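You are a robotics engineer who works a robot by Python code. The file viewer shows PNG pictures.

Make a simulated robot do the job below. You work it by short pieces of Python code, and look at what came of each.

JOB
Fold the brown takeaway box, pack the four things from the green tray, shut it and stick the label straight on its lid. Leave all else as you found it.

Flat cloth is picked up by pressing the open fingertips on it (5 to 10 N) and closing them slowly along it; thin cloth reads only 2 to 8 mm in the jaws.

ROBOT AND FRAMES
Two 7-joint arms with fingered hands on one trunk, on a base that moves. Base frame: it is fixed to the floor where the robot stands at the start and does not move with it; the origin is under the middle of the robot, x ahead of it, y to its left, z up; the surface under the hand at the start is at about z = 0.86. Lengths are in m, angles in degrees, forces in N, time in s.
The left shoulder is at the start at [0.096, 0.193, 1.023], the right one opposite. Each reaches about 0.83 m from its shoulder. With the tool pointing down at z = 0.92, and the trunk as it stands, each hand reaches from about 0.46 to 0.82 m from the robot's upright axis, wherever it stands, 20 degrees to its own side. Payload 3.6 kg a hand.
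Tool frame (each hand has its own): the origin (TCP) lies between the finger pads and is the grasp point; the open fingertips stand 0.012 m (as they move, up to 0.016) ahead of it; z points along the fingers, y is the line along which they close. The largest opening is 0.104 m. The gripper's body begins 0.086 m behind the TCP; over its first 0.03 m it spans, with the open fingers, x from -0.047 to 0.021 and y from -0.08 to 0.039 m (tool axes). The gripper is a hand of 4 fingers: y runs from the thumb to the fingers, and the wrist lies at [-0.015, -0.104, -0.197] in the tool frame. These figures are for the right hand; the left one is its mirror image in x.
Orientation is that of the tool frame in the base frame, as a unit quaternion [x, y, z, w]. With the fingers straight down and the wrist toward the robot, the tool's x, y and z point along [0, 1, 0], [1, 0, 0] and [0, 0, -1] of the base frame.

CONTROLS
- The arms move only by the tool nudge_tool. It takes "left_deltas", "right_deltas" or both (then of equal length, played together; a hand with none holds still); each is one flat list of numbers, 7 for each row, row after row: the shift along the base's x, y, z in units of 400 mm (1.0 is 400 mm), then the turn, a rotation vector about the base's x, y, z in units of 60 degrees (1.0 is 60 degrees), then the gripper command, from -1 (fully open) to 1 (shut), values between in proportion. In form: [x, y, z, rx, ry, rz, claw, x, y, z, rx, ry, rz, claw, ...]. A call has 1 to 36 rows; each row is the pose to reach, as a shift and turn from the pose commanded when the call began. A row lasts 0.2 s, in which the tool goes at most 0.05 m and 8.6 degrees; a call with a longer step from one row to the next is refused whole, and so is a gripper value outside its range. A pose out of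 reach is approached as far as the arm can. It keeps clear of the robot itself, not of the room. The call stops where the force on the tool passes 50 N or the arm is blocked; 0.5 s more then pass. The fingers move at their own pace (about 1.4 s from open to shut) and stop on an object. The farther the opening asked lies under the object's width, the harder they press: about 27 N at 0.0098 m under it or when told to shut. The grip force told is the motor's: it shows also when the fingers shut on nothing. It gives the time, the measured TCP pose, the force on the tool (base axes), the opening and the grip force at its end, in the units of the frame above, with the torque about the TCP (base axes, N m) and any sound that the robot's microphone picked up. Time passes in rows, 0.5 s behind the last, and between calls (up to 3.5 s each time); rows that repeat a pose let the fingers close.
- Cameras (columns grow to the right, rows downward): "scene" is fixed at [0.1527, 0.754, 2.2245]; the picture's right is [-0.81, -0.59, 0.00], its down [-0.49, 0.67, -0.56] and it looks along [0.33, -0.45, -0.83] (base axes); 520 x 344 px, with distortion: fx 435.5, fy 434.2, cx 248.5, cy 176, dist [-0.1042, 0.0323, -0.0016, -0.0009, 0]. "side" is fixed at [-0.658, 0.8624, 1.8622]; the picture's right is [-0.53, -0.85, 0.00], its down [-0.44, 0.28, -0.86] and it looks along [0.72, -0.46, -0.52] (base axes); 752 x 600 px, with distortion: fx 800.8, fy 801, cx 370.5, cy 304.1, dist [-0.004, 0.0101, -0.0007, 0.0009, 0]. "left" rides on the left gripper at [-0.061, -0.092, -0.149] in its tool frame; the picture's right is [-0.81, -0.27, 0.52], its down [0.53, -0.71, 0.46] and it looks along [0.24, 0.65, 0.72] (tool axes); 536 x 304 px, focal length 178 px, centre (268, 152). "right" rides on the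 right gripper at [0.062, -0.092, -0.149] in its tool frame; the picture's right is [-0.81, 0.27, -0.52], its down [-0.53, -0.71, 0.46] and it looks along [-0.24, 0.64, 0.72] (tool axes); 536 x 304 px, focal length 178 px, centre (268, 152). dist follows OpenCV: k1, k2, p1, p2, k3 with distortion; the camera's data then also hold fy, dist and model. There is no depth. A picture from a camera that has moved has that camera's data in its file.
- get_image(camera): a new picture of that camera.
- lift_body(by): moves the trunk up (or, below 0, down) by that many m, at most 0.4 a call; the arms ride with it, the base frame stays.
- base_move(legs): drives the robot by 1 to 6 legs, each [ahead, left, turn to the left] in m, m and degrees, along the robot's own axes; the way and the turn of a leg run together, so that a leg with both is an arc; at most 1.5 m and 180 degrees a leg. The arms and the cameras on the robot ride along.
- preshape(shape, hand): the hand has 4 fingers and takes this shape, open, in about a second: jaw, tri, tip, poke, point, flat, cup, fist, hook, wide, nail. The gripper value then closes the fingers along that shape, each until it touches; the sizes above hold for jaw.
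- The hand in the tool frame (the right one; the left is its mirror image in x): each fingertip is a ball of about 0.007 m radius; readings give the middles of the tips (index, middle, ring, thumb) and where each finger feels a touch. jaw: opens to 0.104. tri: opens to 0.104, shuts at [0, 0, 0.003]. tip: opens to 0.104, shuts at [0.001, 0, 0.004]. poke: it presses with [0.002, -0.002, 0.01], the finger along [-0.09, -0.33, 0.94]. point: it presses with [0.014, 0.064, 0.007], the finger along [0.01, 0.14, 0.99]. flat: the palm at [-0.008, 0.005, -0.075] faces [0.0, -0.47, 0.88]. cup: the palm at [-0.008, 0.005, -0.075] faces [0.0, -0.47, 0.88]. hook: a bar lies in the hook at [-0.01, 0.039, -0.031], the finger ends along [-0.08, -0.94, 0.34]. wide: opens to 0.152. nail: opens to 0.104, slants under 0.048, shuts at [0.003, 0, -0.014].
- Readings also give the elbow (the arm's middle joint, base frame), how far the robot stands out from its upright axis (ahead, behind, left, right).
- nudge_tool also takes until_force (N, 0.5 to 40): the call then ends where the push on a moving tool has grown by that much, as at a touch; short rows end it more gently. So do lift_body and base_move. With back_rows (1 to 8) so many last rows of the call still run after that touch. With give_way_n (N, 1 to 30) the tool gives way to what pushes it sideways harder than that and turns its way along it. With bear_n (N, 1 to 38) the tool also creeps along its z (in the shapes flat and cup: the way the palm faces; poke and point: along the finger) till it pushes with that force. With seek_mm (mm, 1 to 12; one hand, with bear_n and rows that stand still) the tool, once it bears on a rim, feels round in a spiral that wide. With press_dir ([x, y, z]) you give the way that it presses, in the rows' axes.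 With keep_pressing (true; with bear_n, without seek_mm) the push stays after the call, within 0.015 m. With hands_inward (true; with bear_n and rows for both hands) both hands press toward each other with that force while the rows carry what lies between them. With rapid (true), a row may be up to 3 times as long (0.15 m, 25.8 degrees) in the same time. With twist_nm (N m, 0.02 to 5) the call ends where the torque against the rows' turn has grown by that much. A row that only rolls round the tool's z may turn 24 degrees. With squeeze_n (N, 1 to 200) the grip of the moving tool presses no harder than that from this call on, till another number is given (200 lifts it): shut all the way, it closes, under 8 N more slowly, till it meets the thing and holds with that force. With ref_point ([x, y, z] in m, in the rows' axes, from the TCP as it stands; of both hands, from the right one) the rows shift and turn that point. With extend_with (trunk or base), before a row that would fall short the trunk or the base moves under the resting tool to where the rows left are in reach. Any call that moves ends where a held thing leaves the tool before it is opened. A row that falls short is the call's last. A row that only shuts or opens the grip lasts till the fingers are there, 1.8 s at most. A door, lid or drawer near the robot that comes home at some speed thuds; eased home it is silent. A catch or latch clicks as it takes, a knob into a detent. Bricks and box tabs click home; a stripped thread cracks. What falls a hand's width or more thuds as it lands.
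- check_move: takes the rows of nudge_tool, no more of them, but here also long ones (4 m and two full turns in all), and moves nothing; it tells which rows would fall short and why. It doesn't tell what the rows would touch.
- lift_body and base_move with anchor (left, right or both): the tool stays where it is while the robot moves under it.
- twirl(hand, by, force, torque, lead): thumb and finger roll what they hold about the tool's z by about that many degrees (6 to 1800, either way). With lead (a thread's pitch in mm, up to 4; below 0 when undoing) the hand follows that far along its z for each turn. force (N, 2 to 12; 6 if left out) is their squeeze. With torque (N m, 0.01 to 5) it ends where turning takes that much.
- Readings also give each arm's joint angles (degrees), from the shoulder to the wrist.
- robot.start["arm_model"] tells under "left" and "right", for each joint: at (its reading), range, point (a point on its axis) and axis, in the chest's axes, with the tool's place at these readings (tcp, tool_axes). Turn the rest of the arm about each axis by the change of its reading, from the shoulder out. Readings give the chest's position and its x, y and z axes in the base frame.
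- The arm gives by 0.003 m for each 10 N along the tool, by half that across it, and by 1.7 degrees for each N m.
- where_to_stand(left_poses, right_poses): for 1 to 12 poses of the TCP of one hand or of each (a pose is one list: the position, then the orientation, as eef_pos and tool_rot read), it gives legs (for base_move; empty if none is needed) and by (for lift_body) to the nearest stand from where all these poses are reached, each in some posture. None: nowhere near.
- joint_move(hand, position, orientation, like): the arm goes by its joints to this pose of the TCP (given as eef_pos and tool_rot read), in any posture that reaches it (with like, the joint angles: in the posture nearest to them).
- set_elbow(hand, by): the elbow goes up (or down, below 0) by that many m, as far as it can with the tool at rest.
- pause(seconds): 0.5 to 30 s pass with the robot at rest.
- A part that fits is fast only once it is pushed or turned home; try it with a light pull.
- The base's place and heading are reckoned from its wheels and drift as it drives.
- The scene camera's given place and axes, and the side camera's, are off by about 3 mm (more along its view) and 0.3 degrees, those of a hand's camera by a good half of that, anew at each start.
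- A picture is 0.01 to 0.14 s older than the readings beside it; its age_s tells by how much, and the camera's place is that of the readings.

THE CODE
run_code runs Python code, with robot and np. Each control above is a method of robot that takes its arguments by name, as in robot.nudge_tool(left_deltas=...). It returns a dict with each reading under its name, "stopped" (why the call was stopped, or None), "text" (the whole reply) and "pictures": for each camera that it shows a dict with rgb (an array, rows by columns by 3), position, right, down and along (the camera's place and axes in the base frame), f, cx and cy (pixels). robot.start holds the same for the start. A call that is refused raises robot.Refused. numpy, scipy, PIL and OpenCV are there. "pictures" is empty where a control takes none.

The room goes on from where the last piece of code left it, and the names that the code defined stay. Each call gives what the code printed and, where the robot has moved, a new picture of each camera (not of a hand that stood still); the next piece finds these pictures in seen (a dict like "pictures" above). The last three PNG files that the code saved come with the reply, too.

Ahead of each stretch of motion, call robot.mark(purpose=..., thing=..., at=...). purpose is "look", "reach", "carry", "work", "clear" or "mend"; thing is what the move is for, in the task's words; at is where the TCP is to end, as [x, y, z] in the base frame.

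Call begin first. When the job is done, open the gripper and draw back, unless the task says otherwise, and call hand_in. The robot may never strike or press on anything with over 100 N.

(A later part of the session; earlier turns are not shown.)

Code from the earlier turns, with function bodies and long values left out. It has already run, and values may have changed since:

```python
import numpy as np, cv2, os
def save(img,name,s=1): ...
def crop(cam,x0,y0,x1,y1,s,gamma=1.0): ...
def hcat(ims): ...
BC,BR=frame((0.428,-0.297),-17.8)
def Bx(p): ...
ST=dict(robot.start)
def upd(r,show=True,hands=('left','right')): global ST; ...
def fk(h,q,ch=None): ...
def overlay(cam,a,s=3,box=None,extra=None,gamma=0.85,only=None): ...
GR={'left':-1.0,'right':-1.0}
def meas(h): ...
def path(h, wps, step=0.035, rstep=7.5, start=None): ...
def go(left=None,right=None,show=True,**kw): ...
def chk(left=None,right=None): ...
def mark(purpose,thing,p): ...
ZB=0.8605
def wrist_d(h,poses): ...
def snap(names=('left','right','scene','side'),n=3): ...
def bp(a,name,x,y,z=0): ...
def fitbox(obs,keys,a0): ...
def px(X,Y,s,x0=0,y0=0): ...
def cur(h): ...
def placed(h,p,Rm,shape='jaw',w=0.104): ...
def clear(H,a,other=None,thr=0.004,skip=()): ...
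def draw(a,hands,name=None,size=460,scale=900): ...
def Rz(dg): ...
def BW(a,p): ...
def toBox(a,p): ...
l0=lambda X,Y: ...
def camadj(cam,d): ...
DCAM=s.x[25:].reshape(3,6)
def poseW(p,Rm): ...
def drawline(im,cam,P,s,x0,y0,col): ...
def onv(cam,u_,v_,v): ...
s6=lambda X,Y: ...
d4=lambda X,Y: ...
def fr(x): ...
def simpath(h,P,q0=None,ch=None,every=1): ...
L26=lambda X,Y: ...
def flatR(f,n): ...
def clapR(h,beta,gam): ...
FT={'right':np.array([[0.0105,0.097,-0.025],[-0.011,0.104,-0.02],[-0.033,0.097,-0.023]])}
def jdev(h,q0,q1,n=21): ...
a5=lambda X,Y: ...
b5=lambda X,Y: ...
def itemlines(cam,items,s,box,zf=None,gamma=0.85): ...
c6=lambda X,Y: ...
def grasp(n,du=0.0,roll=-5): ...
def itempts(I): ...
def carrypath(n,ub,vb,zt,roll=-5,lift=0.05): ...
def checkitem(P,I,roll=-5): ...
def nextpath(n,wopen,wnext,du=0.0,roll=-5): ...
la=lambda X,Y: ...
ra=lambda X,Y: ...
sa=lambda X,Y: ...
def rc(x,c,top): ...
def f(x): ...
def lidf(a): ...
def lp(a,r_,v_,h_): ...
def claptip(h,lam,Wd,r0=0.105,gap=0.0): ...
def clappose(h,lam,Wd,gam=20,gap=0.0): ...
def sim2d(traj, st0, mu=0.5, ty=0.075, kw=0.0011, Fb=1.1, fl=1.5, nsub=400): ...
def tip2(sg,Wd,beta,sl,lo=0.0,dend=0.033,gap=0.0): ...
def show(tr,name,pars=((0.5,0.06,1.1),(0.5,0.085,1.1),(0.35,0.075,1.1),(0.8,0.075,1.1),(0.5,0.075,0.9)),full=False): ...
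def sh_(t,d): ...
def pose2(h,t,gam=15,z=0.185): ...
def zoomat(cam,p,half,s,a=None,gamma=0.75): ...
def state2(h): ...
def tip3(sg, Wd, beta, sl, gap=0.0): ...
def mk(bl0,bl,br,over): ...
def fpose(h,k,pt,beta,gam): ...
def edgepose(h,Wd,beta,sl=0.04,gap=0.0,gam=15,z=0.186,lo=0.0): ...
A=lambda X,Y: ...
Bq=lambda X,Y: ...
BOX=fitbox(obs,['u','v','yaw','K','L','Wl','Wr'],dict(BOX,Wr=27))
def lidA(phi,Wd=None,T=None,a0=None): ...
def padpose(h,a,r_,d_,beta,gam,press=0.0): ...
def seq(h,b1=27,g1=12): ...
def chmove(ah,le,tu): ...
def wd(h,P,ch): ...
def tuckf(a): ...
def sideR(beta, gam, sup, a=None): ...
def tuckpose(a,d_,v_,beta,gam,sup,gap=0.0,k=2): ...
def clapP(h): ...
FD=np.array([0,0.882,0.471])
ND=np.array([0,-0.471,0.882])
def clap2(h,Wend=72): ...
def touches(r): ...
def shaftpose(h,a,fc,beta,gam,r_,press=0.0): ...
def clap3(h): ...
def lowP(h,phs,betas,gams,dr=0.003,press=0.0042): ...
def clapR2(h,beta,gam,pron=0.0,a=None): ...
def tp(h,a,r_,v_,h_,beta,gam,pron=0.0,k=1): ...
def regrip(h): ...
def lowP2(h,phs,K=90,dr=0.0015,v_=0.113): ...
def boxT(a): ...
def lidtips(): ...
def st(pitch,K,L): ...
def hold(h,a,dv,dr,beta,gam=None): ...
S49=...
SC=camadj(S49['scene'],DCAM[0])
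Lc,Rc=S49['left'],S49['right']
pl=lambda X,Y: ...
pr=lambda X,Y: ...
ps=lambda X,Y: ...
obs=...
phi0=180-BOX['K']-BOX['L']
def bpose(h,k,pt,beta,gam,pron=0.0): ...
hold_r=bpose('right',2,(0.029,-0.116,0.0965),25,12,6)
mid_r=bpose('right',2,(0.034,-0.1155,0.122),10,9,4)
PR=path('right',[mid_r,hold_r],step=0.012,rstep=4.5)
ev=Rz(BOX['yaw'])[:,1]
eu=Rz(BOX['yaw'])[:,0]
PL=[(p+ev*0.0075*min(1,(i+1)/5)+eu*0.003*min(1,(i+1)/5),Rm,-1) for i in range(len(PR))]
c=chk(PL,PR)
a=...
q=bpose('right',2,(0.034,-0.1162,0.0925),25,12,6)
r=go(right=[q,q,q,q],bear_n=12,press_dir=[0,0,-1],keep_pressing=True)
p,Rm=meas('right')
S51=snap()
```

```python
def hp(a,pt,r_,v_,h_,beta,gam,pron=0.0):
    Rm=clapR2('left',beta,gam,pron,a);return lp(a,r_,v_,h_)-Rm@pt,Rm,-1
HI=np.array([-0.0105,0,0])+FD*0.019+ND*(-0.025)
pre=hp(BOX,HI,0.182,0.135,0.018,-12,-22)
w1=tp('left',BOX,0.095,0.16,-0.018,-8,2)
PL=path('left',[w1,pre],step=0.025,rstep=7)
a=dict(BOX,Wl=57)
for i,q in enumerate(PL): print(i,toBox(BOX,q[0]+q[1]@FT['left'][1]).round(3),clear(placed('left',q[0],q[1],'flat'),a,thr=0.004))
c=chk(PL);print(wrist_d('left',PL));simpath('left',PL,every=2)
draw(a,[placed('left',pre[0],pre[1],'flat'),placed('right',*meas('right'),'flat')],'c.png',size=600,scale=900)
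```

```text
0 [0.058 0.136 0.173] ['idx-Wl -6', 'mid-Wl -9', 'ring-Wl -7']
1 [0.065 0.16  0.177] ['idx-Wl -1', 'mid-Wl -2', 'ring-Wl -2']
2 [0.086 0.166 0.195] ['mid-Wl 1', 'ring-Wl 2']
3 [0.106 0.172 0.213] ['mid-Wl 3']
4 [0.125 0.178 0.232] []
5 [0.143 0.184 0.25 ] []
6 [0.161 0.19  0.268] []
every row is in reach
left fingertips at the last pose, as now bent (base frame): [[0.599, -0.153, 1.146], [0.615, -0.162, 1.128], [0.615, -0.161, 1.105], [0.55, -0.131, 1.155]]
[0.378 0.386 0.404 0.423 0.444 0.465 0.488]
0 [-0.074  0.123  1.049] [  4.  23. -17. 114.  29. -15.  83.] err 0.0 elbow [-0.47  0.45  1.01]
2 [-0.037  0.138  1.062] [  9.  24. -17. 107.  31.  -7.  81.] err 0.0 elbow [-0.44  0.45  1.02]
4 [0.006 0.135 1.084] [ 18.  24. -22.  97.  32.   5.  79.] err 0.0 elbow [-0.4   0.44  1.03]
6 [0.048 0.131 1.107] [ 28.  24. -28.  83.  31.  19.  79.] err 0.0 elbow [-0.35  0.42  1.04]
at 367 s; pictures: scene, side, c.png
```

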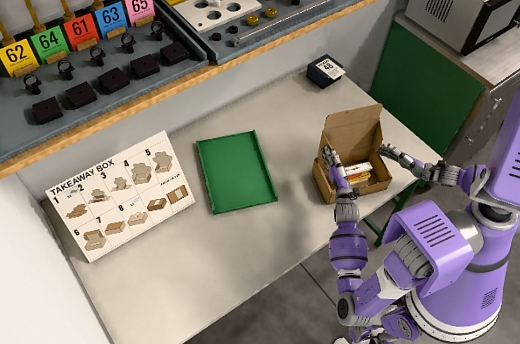

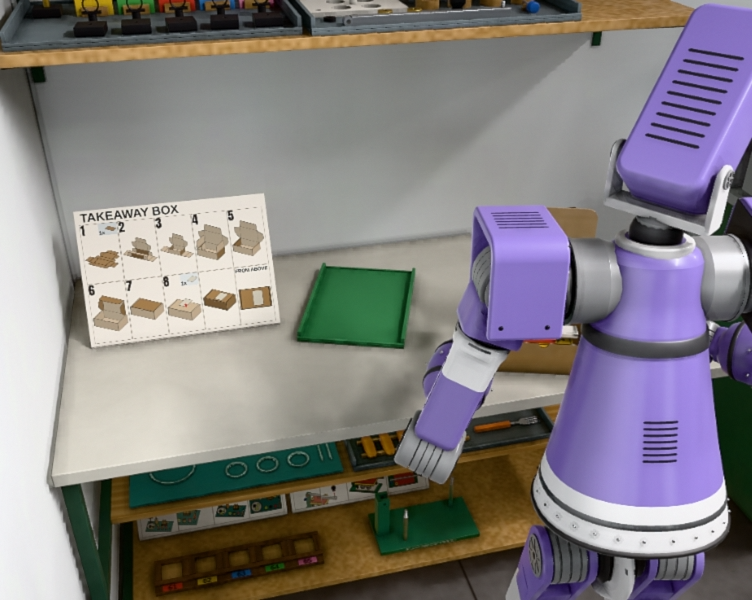

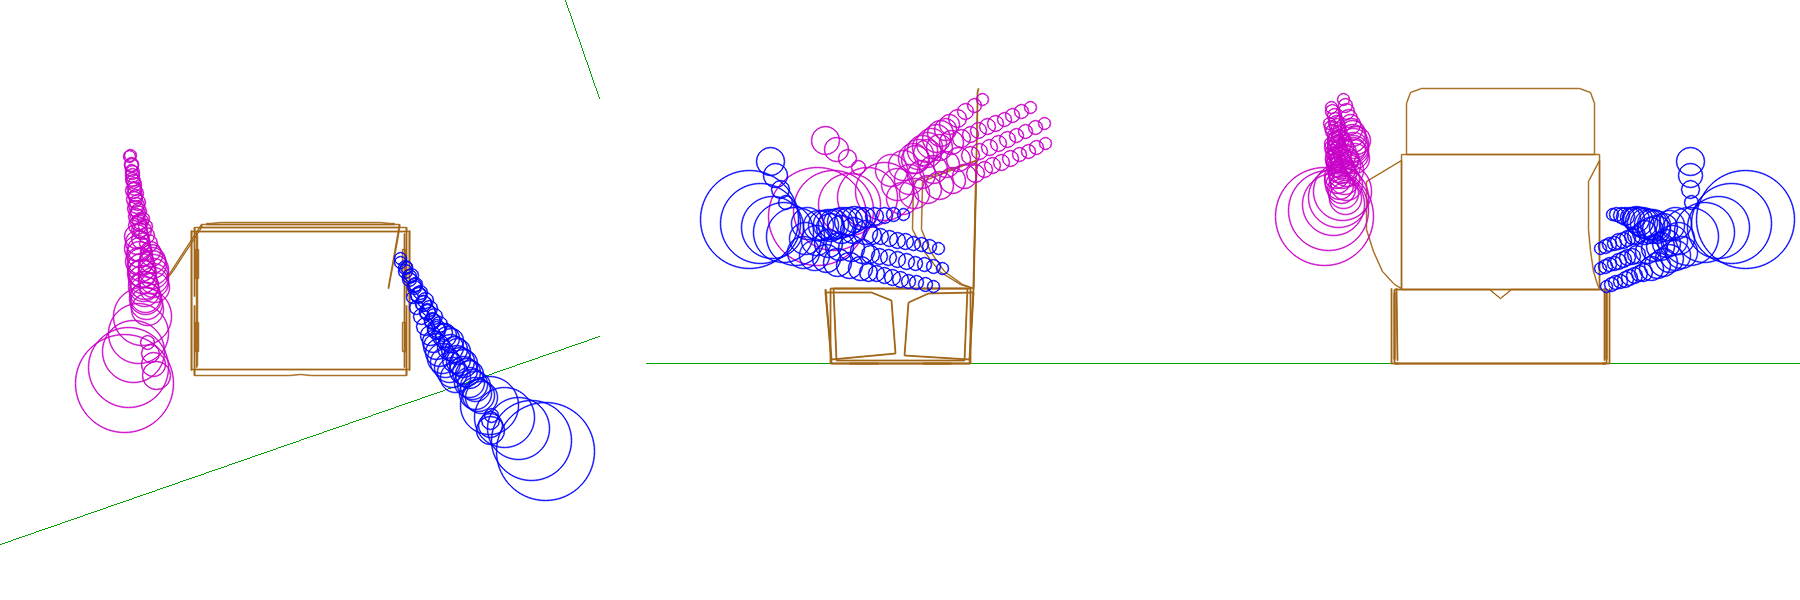

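```python
w1=tp('left',BOX,0.095,0.167,-0.018,-8,2)
PL=path('left',[w1,pre],step=0.028,rstep=7)
mark('mend','lid of the takeaway box',pre[0])
r=go(left=PL);print('right F',(np.array(r['right_wrist_force'])@BR@Rz(BOX['yaw'])).round(1))
r=robot.preshape(shape='hook',hand='left');upd(r);GR['left']=-1
T=np.array(r['left_fingertips']);print(T,'f',(T@FD).round(4),'n',(T@ND).round(4))
touches(r);lidtips()
p,Rm=meas('right');print([toBox(BOX,p+Rm@np.array(x)).round(4) for x in ST['right_fingertips']])
S52=snap();BOX['Wl']=57
save(overlay(S52['left'],BOX,3),'l.png');save(overlay(S52['right'],BOX,4,(60,0,360,304)),'r.png');save(overlay(camadj(S52['scene'],DCAM[0]),None,8,(280,88,420,215)),'s.png')
```

```text
t 368.7 stopped: None
  left B [0.0448 0.1286 1.1064] y [0.87 0.37 0.33] z [ 0.32 -0.93  0.18] F_B [0.1 0.6 0.1] w 0.096 gf 0.0 q [27.9, 22.8, -26.5, 83.2, 27.6, 18.3, 81.2]
  > right_still pressing with: 12
  > right_touch: [-, [-0.0099, 0.107, -0.0139], [-0.0329, 0.103, -0.0234], -]
  > left joints allow a turn about the tool's z of: [70.0, -190.0]
right F [-1.3 -3.1 10.8]
t 369.6 stopped: None
  left B [0.0451 0.1292 1.1065] y [0.87 0.37 0.33] z [ 0.33 -0.93  0.18] F_B [-0.9 -0.1  0.5] w 0.0399 gf 0.0 q [27.9, 22.8, -26.4, 83.3, 27.7, 18.1, 81.2]
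  right B [-0.1554  0.0006  0.9833] y [ 0.92 -0.39 -0.08] z [ 0.36  0.91 -0.2 ] F_B [-2.3 -2.2 13.8] w 0.0962 gf 0.0 q [15.8, 49.7, -43.5, 109.0, 3.9, -0.8, 123.4]
  > right_still pressing with: 12
  > right_touch: [-, [-0.0098, 0.1038, -0.0105], [-0.034, 0.1011, -0.022], -]
[[-0.0078  0.0343 -0.0159]
 [ 0.0102  0.0383 -0.0094]
 [ 0.0279  0.035  -0.0131]
 [-0.0485  0.0485 -0.0425]] f [0.0228 0.0294 0.0247 0.0228] n [-0.0302 -0.0263 -0.028  -0.0603]
right 1 f 0.0866 n -0.0582 r,v,h [ 0.0248 -0.1008 -0.0348] box [ 0.0472 -0.1008  0.1068]
right 2 f 0.0788 n -0.0670 r,v,h [ 0.0035 -0.1165 -0.0398] box [ 0.0418 -0.1165  0.0857]
right deflection n [0.4 4.6 1.7] x [0.6 0.3 2.6]
left [[0.1807, 0.1385, 0.0193], [0.1668, 0.1374, 0.0329], [0.1487, 0.1395, 0.0352], [0.218, 0.1649, -0.0027]]
right [[0.0495, -0.1099, -0.0416], [0.0254, -0.1057, -0.0356], [0.007, -0.1163, -0.0442], [0.0835, -0.1228, -0.0809]]
[array([ 0.0409, -0.1099,  0.1317]), array([ 0.0464, -0.1057,  0.1075]), array([ 0.0374, -0.1163,  0.0893]), array([ 0.0023, -0.1228,  0.1665])]
at 370 s; pictures: scene, left, side, l.png, r.png, s.png
```

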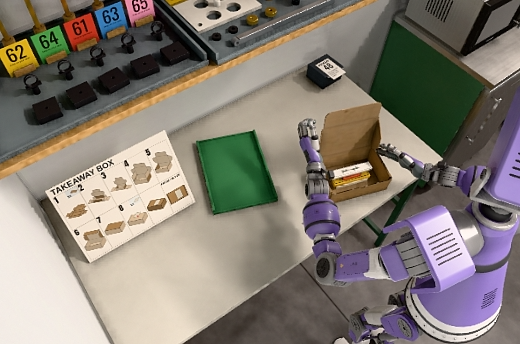

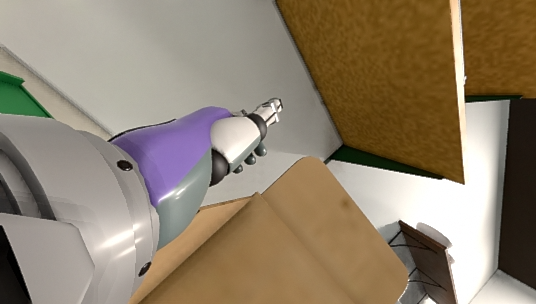

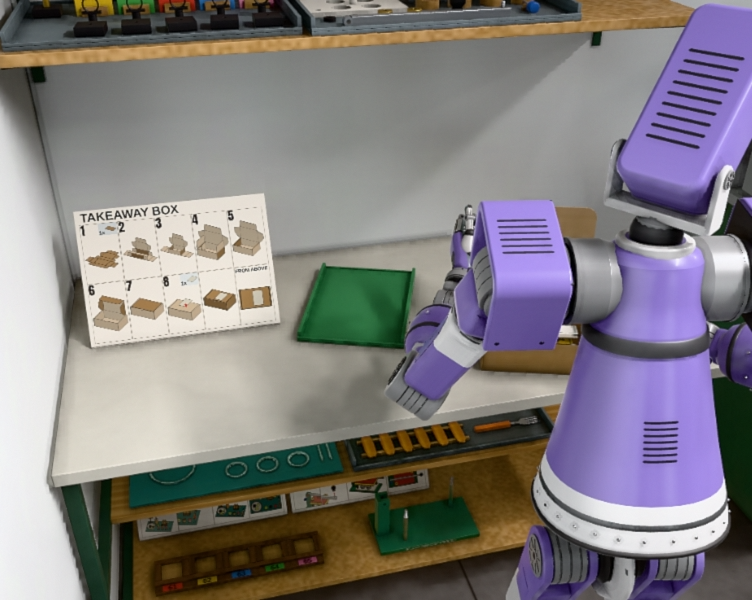

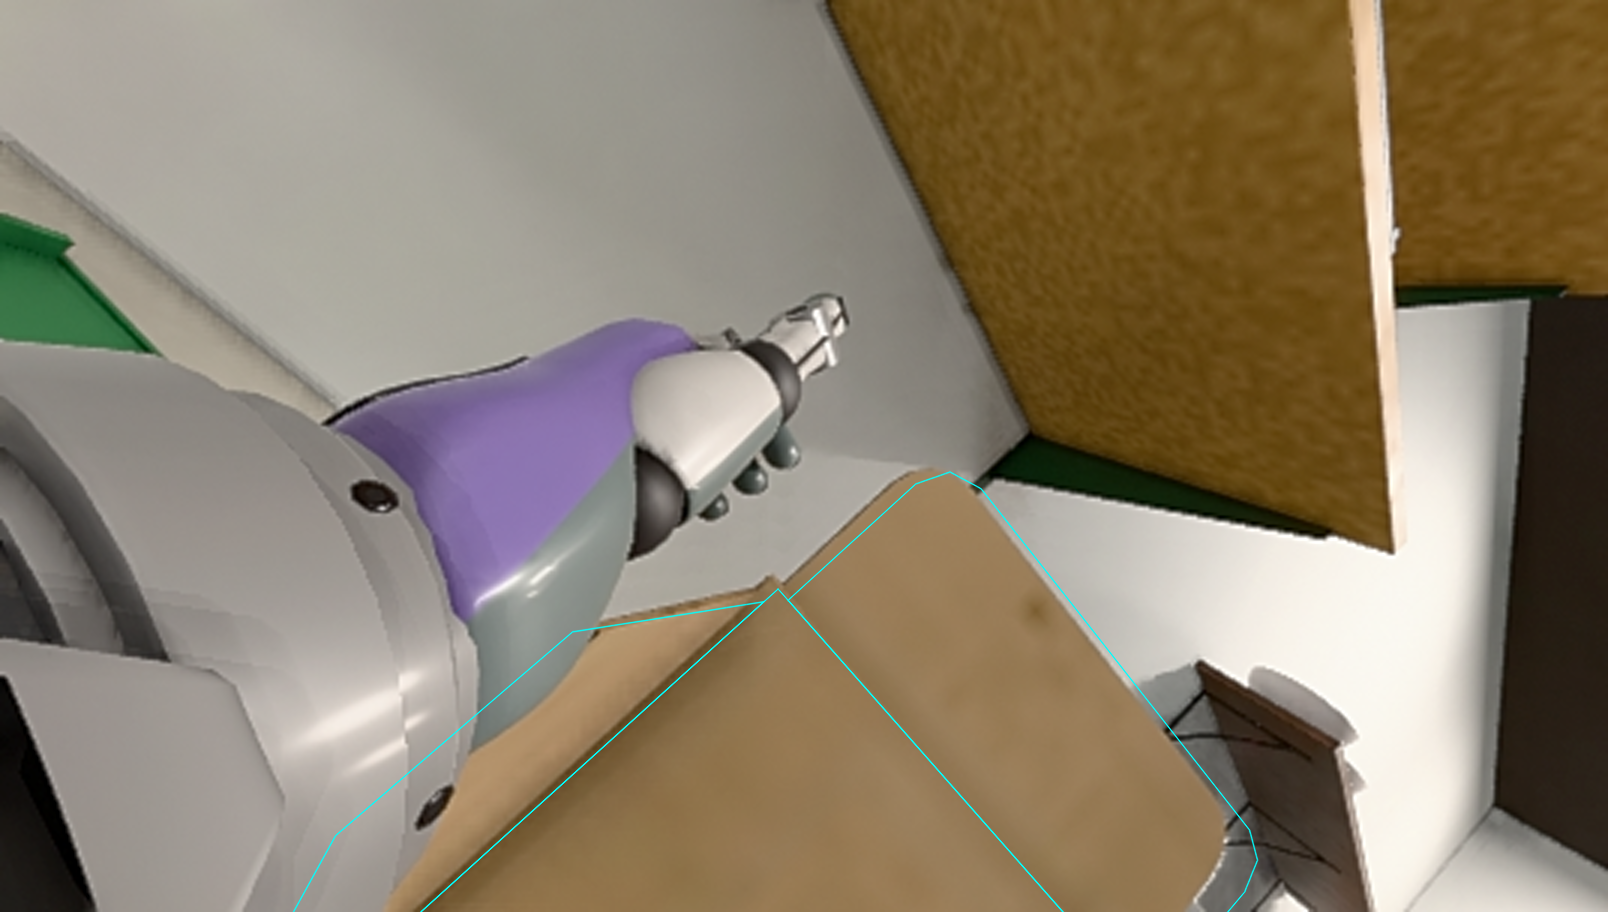

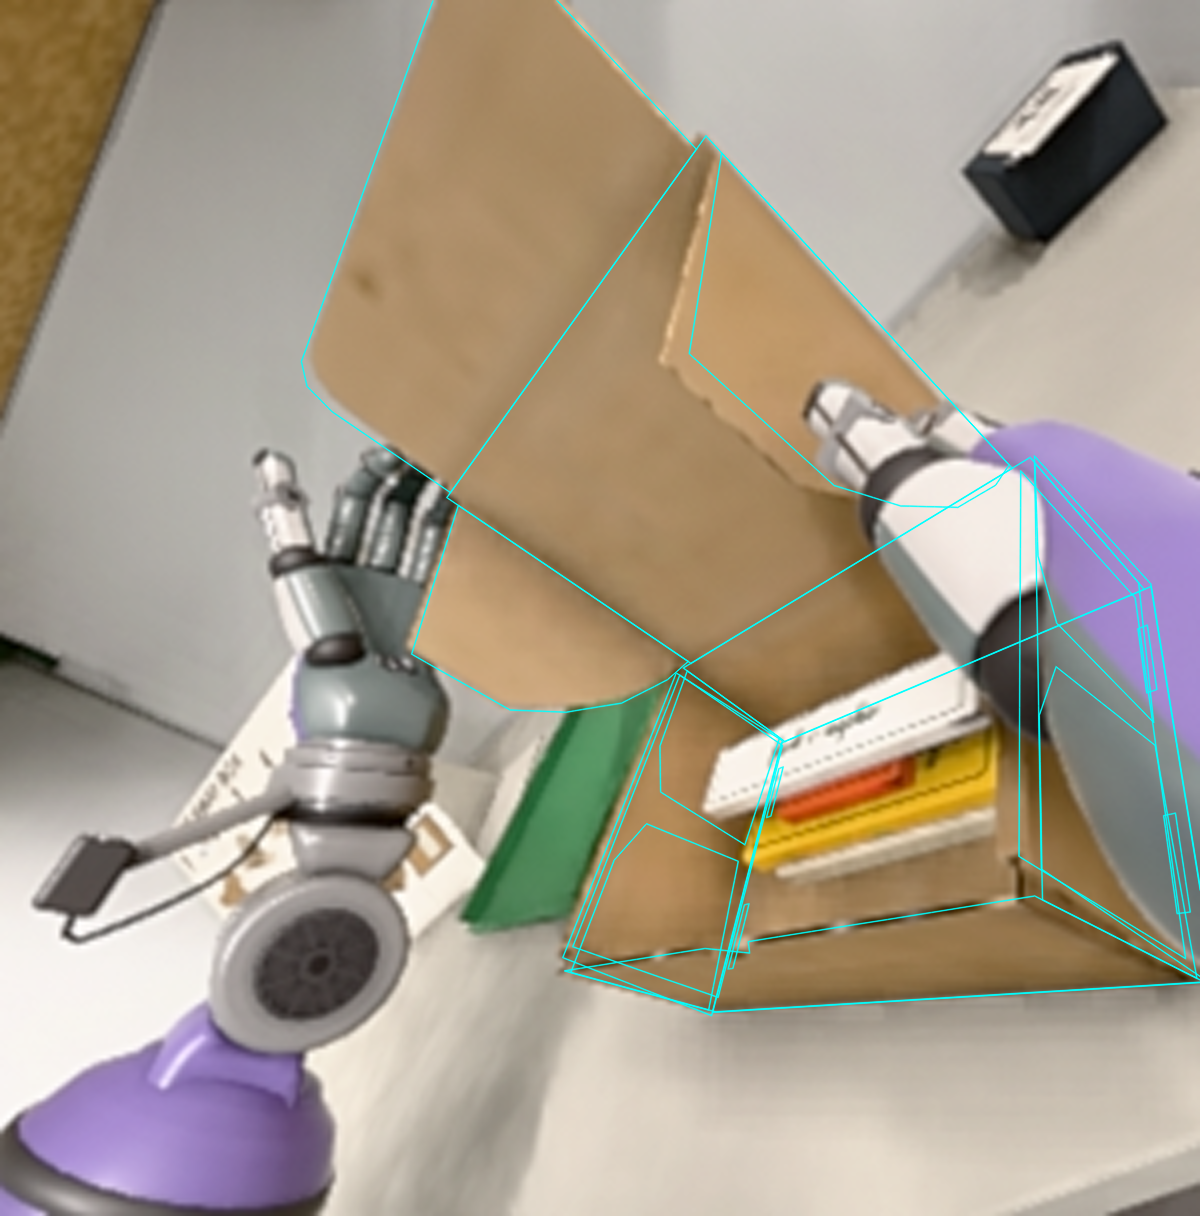

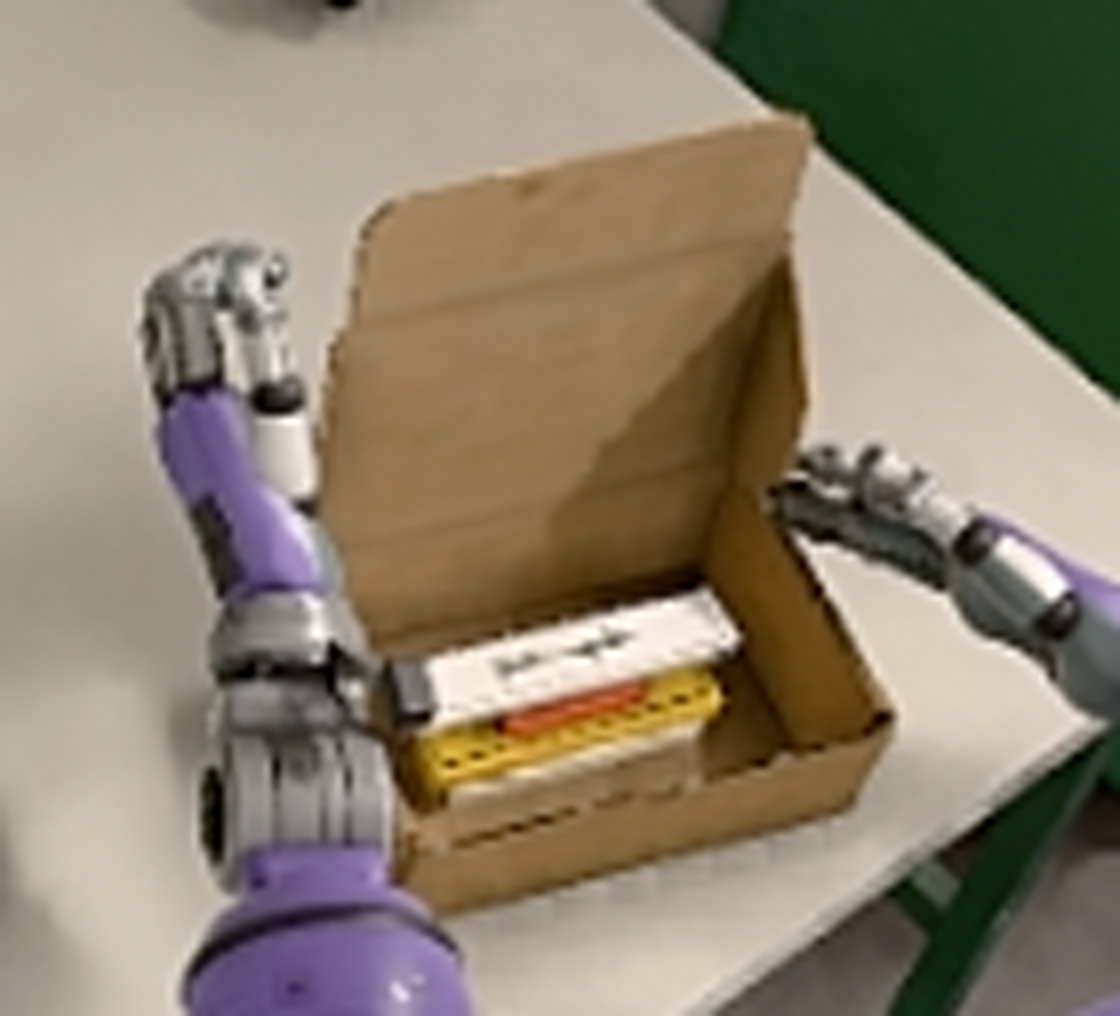

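```python
HT=np.array([[-0.0078,0.0343,-0.0159],[0.0102,0.0383,-0.0094],[0.0279,0.035,-0.0131],[-0.0485,0.0485,-0.0425]])
BOX.update(L=1.5,Wr=106)
q=hp(BOX,HT[0],0.176,0.087,0.0125,-12,-22)
PL=path('left',[hp(BOX,HT[0],0.178,0.10,0.015,-12,-22),q],step=0.012)
c=chk(PL)
if 'every row' in c['text']:
    mark('work','wings of the lid',q[0])
    r=go(left=PL);BOX['Wl']=97;touches(r);lidtips()
    for h in ('left','right'): print(h,'F box',(np.array(r[h+'_wrist_force'])@BR@Rz(BOX['yaw'])).round(1))
    S53=snap()
    save(overlay(S53['left'],BOX,3),'l.png');save(overlay(S53['right'],BOX,4,(60,0,360,304)),'r.png');save(overlay(camadj(S53['scene'],DCAM[0]),BOX,8,(280,88,420,215)),'s.png')
```

```text
every row is in reach
left fingertips at the last pose, as now bent (base frame): [[0.503, -0.207, 1.118], [0.514, -0.217, 1.103], [0.516, -0.216, 1.085], [0.503, -0.174, 1.156]]
t 372.1 stopped: None
  left B [0.0227 0.0813 1.1023] y [0.87 0.37 0.33] z [ 0.33 -0.93  0.17] F_B [ 0.7  1.  -0.1] w 0.0399 gf 0.0 q [25.3, 15.2, -25.1, 85.6, 25.7, 15.2, 74.8]
  > right_still pressing with: 12
  > right_touch: [-, [-0.0097, 0.1046, -0.011], [-0.0375, 0.1018, -0.023], -]
  > left joints allow a turn about the tool's z of: [80.0, -200.0]
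right 1 f 0.0871 n -0.0590 r,v,h [ 0.027  -0.1011 -0.0351] box [ 0.0473 -0.1011  0.1095]
right 2 f 0.0790 n -0.0682 r,v,h [ 0.0023 -0.118  -0.0402] box [ 0.0413 -0.118   0.085 ]
right deflection n [ 0.4  2.4 -0. ] x [ 0.6 -0.7 -0.6]
left [[0.1762, 0.0861, 0.0102], [0.1625, 0.0844, 0.0241], [0.1422, 0.0865, 0.0232], [0.2137, 0.1123, -0.0109]]
right [[0.0514, -0.1098, -0.043], [0.0268, -0.1076, -0.0358], [0.006, -0.118, -0.044], [0.085, -0.1228, -0.0826]]
left F box [ 0.4  1.2 -0.1]
right F box [-1.4 -2.3 12.7]
at 372 s; pictures: scene, right, left, side, l.png, r.png, s.png
```

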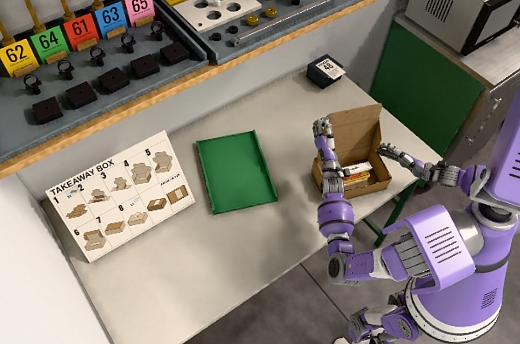

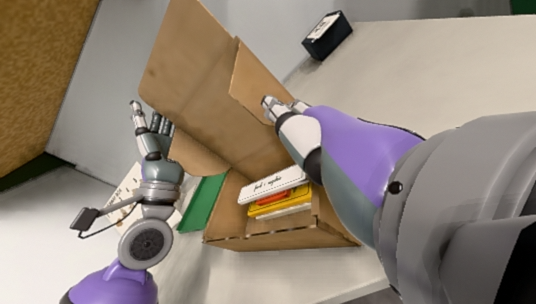

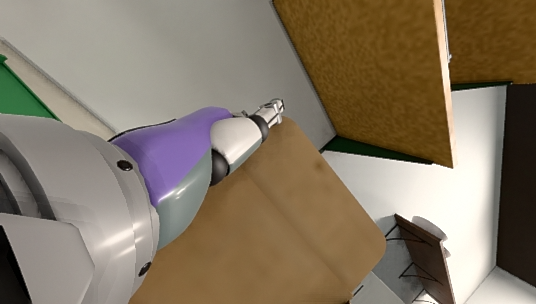

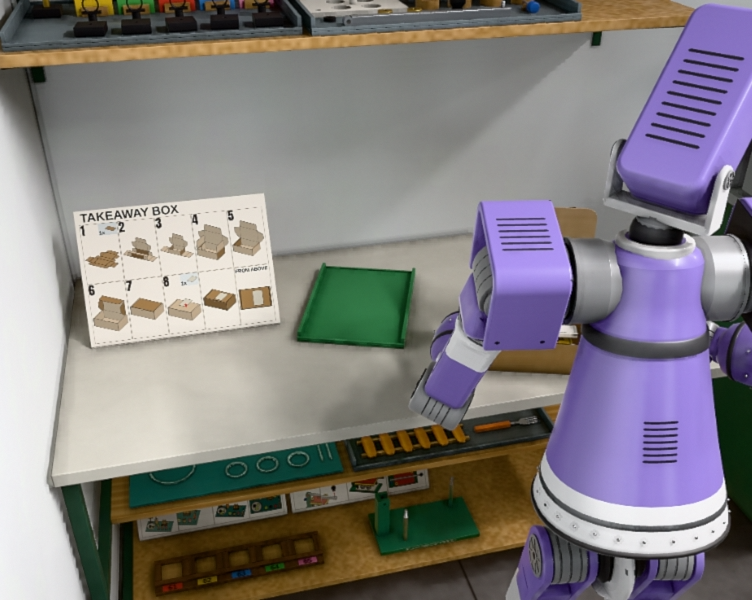

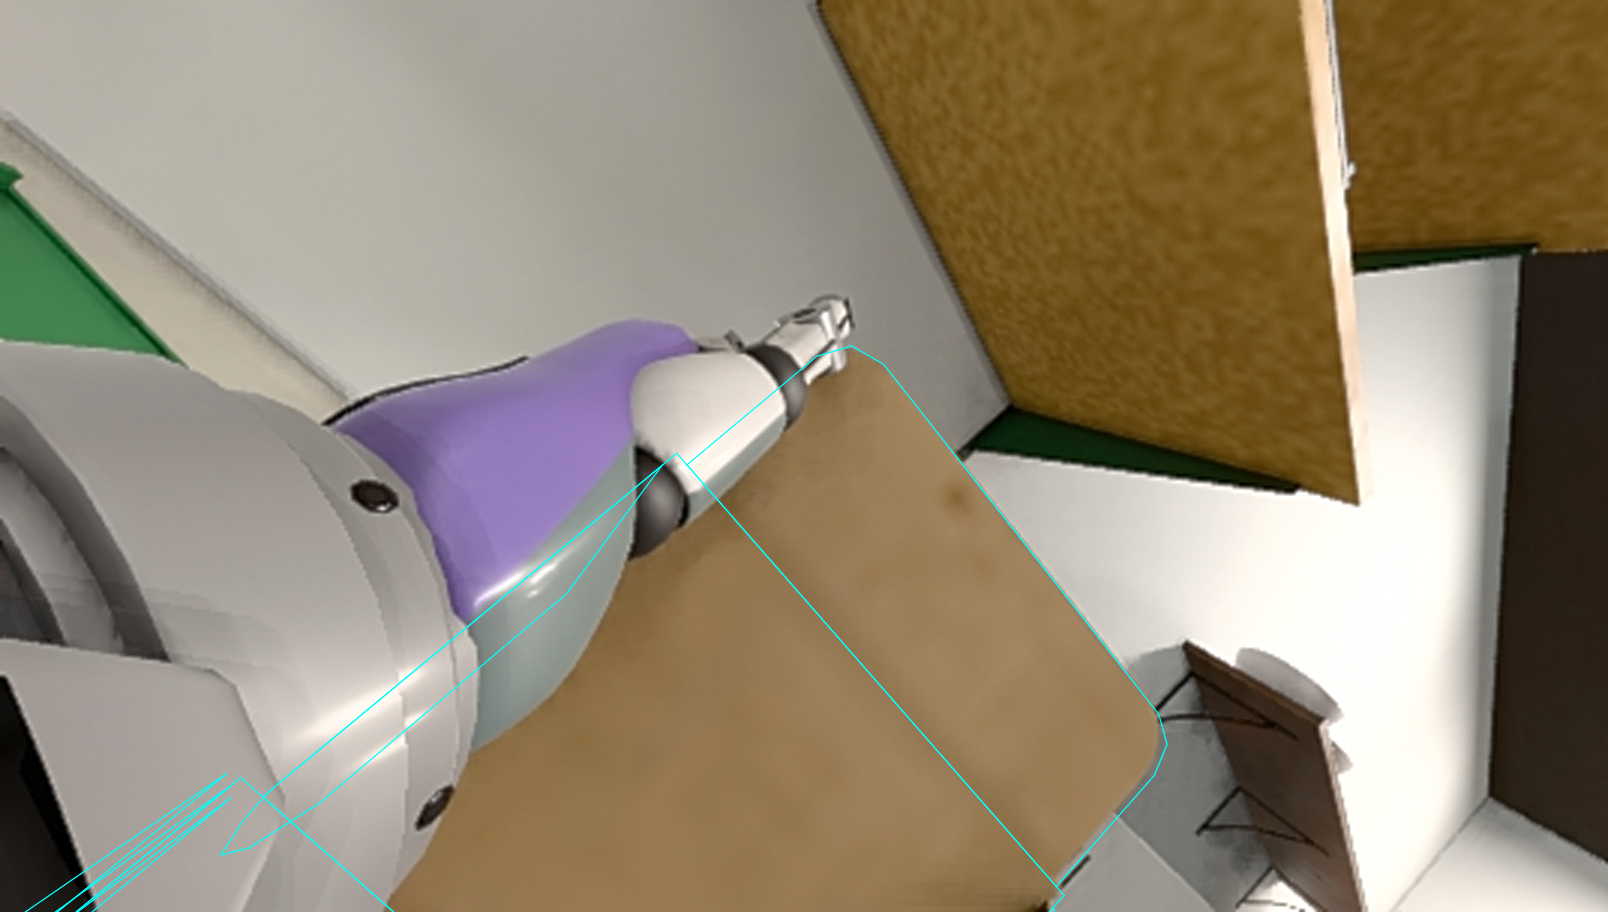

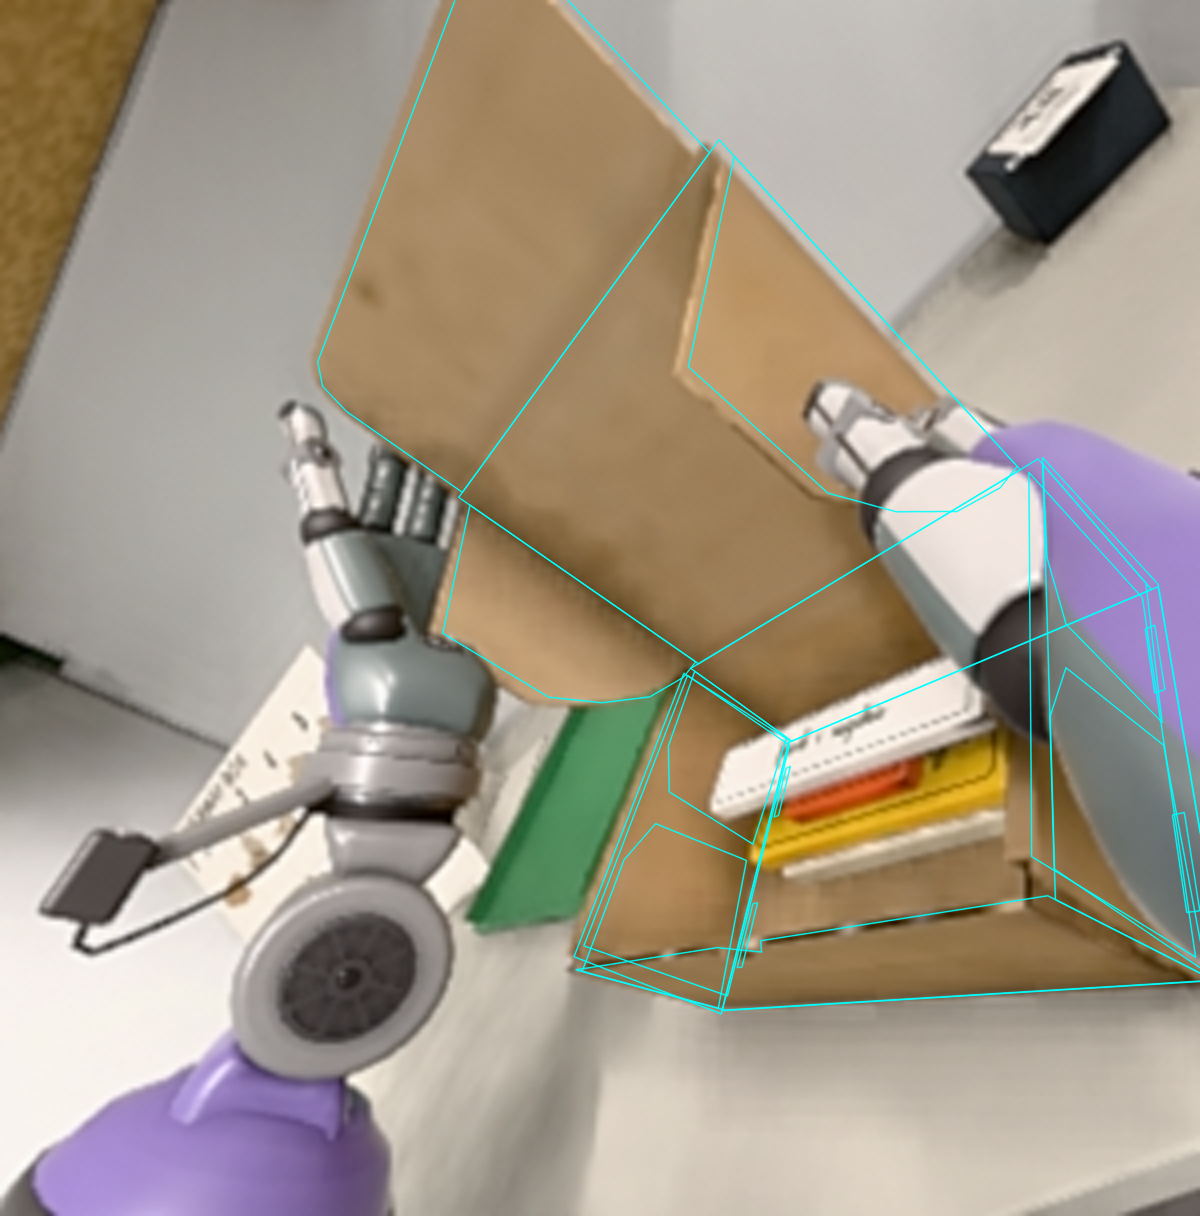

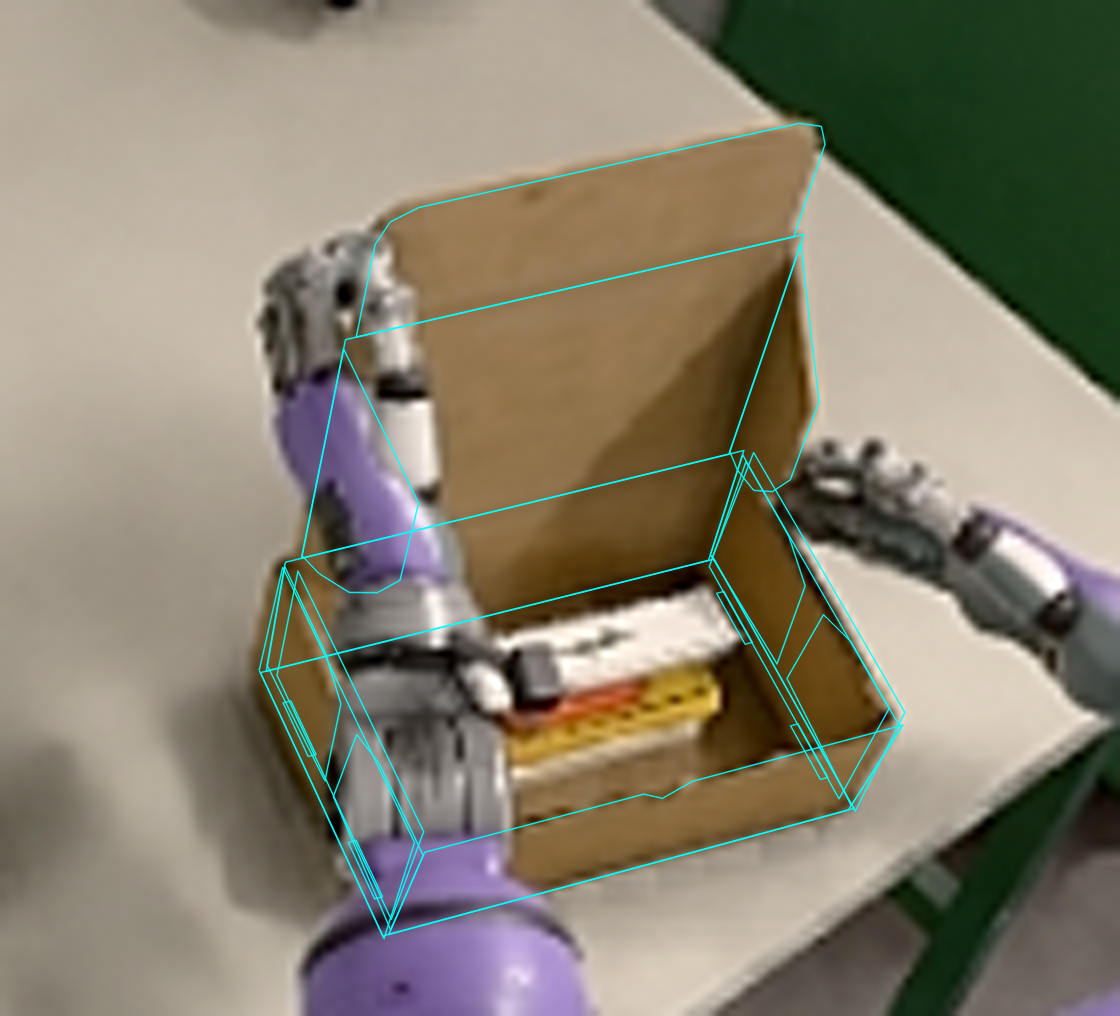

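```python
SC=camadj(S53['scene'],DCAM[0])
save(hcat([crop(camadj(S['scene'],DCAM[0]),305,150,400,210,7,0.7) for S in (S49,S53)]),'s.png')
save(crop(S53['right'],150,20,370,265,5,0.7),'r.png')
def hookP(ph,K,R_,v_,beta,gam,pron,gap=0.0):
    a=lidA(ph,a0=dict(BOX,K=K));p,Rm,g=hp(a,HT[0],R_,v_,0.0,beta,gam,pron)
    o,er,ev,eh=lidf(a);hm=min((p+Rm@t-o)@eh for t in HT[:3])
    return p+eh*(0.0085+gap-hm),Rm,g
HS=[(91,86.5,0.175,0.090,-12,-22,-5),(86,88,0.172,0.093,-12,-22,-10),(81,89.5,0.167,0.093,-12,-22,-10),(76,90,0.162,0.093,-12,-22,-10),(71,90,0.157,0.093,-12,-22,-10),(66,90,0.152,0.093,-12,-22,-10),(61,90,0.148,0.093,-12,-22,-10),(57,90,0.146,0.093,-12,-21,-10),(52,90,0.146,0.093,-6,-17,-10),(47,90,0.146,0.093,1,-13,-10),(42,90,0.146,0.093,7,-10,-10)]
for s in HS:
    q=hookP(*s);a=lidA(s[0],97,a0=dict(BOX,K=s[1]));o,er,ev,eh=lidf(a)
    cs=[q[1].T@(bp(a,'Wl',x,0.181)-q[0]) for x in (0.277,0.224)]
    H=placed('left',q[0],q[1],'flat');H={k:H[k] for k in ('palm','wrist','cam')}
    print(s[0],'tips r,v,h',[[round(float((q[0]+q[1]@t-o)@e),3) for e in (er,ev,eh)] for t in HT],'corner x,f,n',[np.round([-c_[0],c_@FD,c_@ND],3).tolist() for c_ in cs],clear(H,a,thr=0.015,skip=('Wl',)))
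P=[hookP(*s) for s in HS];c=chk(P);print(wrist_d('left',P));simpath('left',P,every=3)
```

```text
91 tips r,v,h [[0.175, 0.09, 0.009], [0.161, 0.087, 0.022], [0.143, 0.088, 0.025], [0.21, 0.12, -0.013]] corner x,f,n [[-0.012, -0.068, -0.06], [-0.061, -0.089, -0.064]] ['palm-L 15']
86 tips r,v,h [[0.172, 0.093, 0.009], [0.158, 0.089, 0.021], [0.139, 0.088, 0.022], [0.206, 0.126, -0.01]] corner x,f,n [[-0.015, -0.066, -0.058], [-0.065, -0.082, -0.066]] []
81 tips r,v,h [[0.167, 0.093, 0.008], [0.152, 0.089, 0.02], [0.133, 0.088, 0.02], [0.202, 0.126, -0.007]] corner x,f,n [[-0.018, -0.062, -0.058], [-0.069, -0.074, -0.065]] []
76 tips r,v,h [[0.162, 0.093, 0.008], [0.146, 0.089, 0.019], [0.127, 0.088, 0.017], [0.198, 0.126, -0.003]] corner x,f,n [[-0.021, -0.058, -0.057], [-0.073, -0.066, -0.064]] []
71 tips r,v,h [[0.157, 0.093, 0.008], [0.14, 0.089, 0.017], [0.122, 0.088, 0.014], [0.194, 0.126, -0.0]] corner x,f,n [[-0.023, -0.055, -0.057], [-0.076, -0.058, -0.063]] []
66 tips r,v,h [[0.152, 0.093, 0.009], [0.134, 0.089, 0.016], [0.117, 0.088, 0.011], [0.19, 0.126, 0.003]] corner x,f,n [[-0.025, -0.052, -0.057], [-0.078, -0.051, -0.061]] []
61 tips r,v,h [[0.148, 0.093, 0.01], [0.13, 0.089, 0.015], [0.113, 0.088, 0.009], [0.186, 0.126, 0.007]] corner x,f,n [[-0.028, -0.05, -0.057], [-0.08, -0.044, -0.06]] []
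57 tips r,v,h [[0.146, 0.093, 0.013], [0.127, 0.089, 0.017], [0.111, 0.088, 0.008], [0.184, 0.126, 0.014]] corner x,f,n [[-0.033, -0.05, -0.057], [-0.085, -0.04, -0.06]] []
52 tips r,v,h [[0.146, 0.093, 0.019], [0.127, 0.087, 0.019], [0.112, 0.086, 0.008], [0.181, 0.128, 0.028]] corner x,f,n [[-0.046, -0.05, -0.054], [-0.096, -0.031, -0.059]] []
47 tips r,v,h [[0.146, 0.093, 0.024], [0.128, 0.086, 0.021], [0.115, 0.085, 0.008], [0.176, 0.13, 0.042]] corner x,f,n [[-0.061, -0.046, -0.05], [-0.106, -0.019, -0.058]] []
42 tips r,v,h [[0.146, 0.093, 0.029], [0.129, 0.085, 0.023], [0.118, 0.084, 0.008], [0.17, 0.13, 0.054]] corner x,f,n [[-0.073, -0.04, -0.047], [-0.113, -0.007, -0.059]] []
every row is in reach
left fingertips at the last pose, as now bent (base frame): [[0.416, -0.134, 1.061], [0.418, -0.146, 1.046], [0.414, -0.143, 1.027], [0.439, -0.105, 1.097]]
[0.484 0.48  0.471 0.466 0.463 0.461 0.461 0.457 0.446 0.439 0.437]
0 [0.017 0.087 1.103] [ 26.  17. -27.  84.  29.  20.  78.] err 0.0 elbow [-0.37  0.39  1.03]
3 [-0.028  0.105  1.09 ] [ 19.  21. -29.  90.  34.  26.  77.] err 0.0 elbow [-0.4   0.42  1.02]
6 [-0.058  0.115  1.065] [ 14.  23. -32.  91.  36.  31.  74.] err 0.0 elbow [-0.42  0.43  1.02]
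9 [-0.083  0.128  1.058] [ 17.  38. -40.  98.  41.  26.  86.] err 0.0 elbow [-0.4   0.5   1.05]
10 [-0.092  0.134  1.055] [ 21.  44. -47.  98.  41.  28.  94.] err 0.0 elbow [-0.38  0.52  1.08]
at 372 s; pictures: scene, side, s.png, r.png
```

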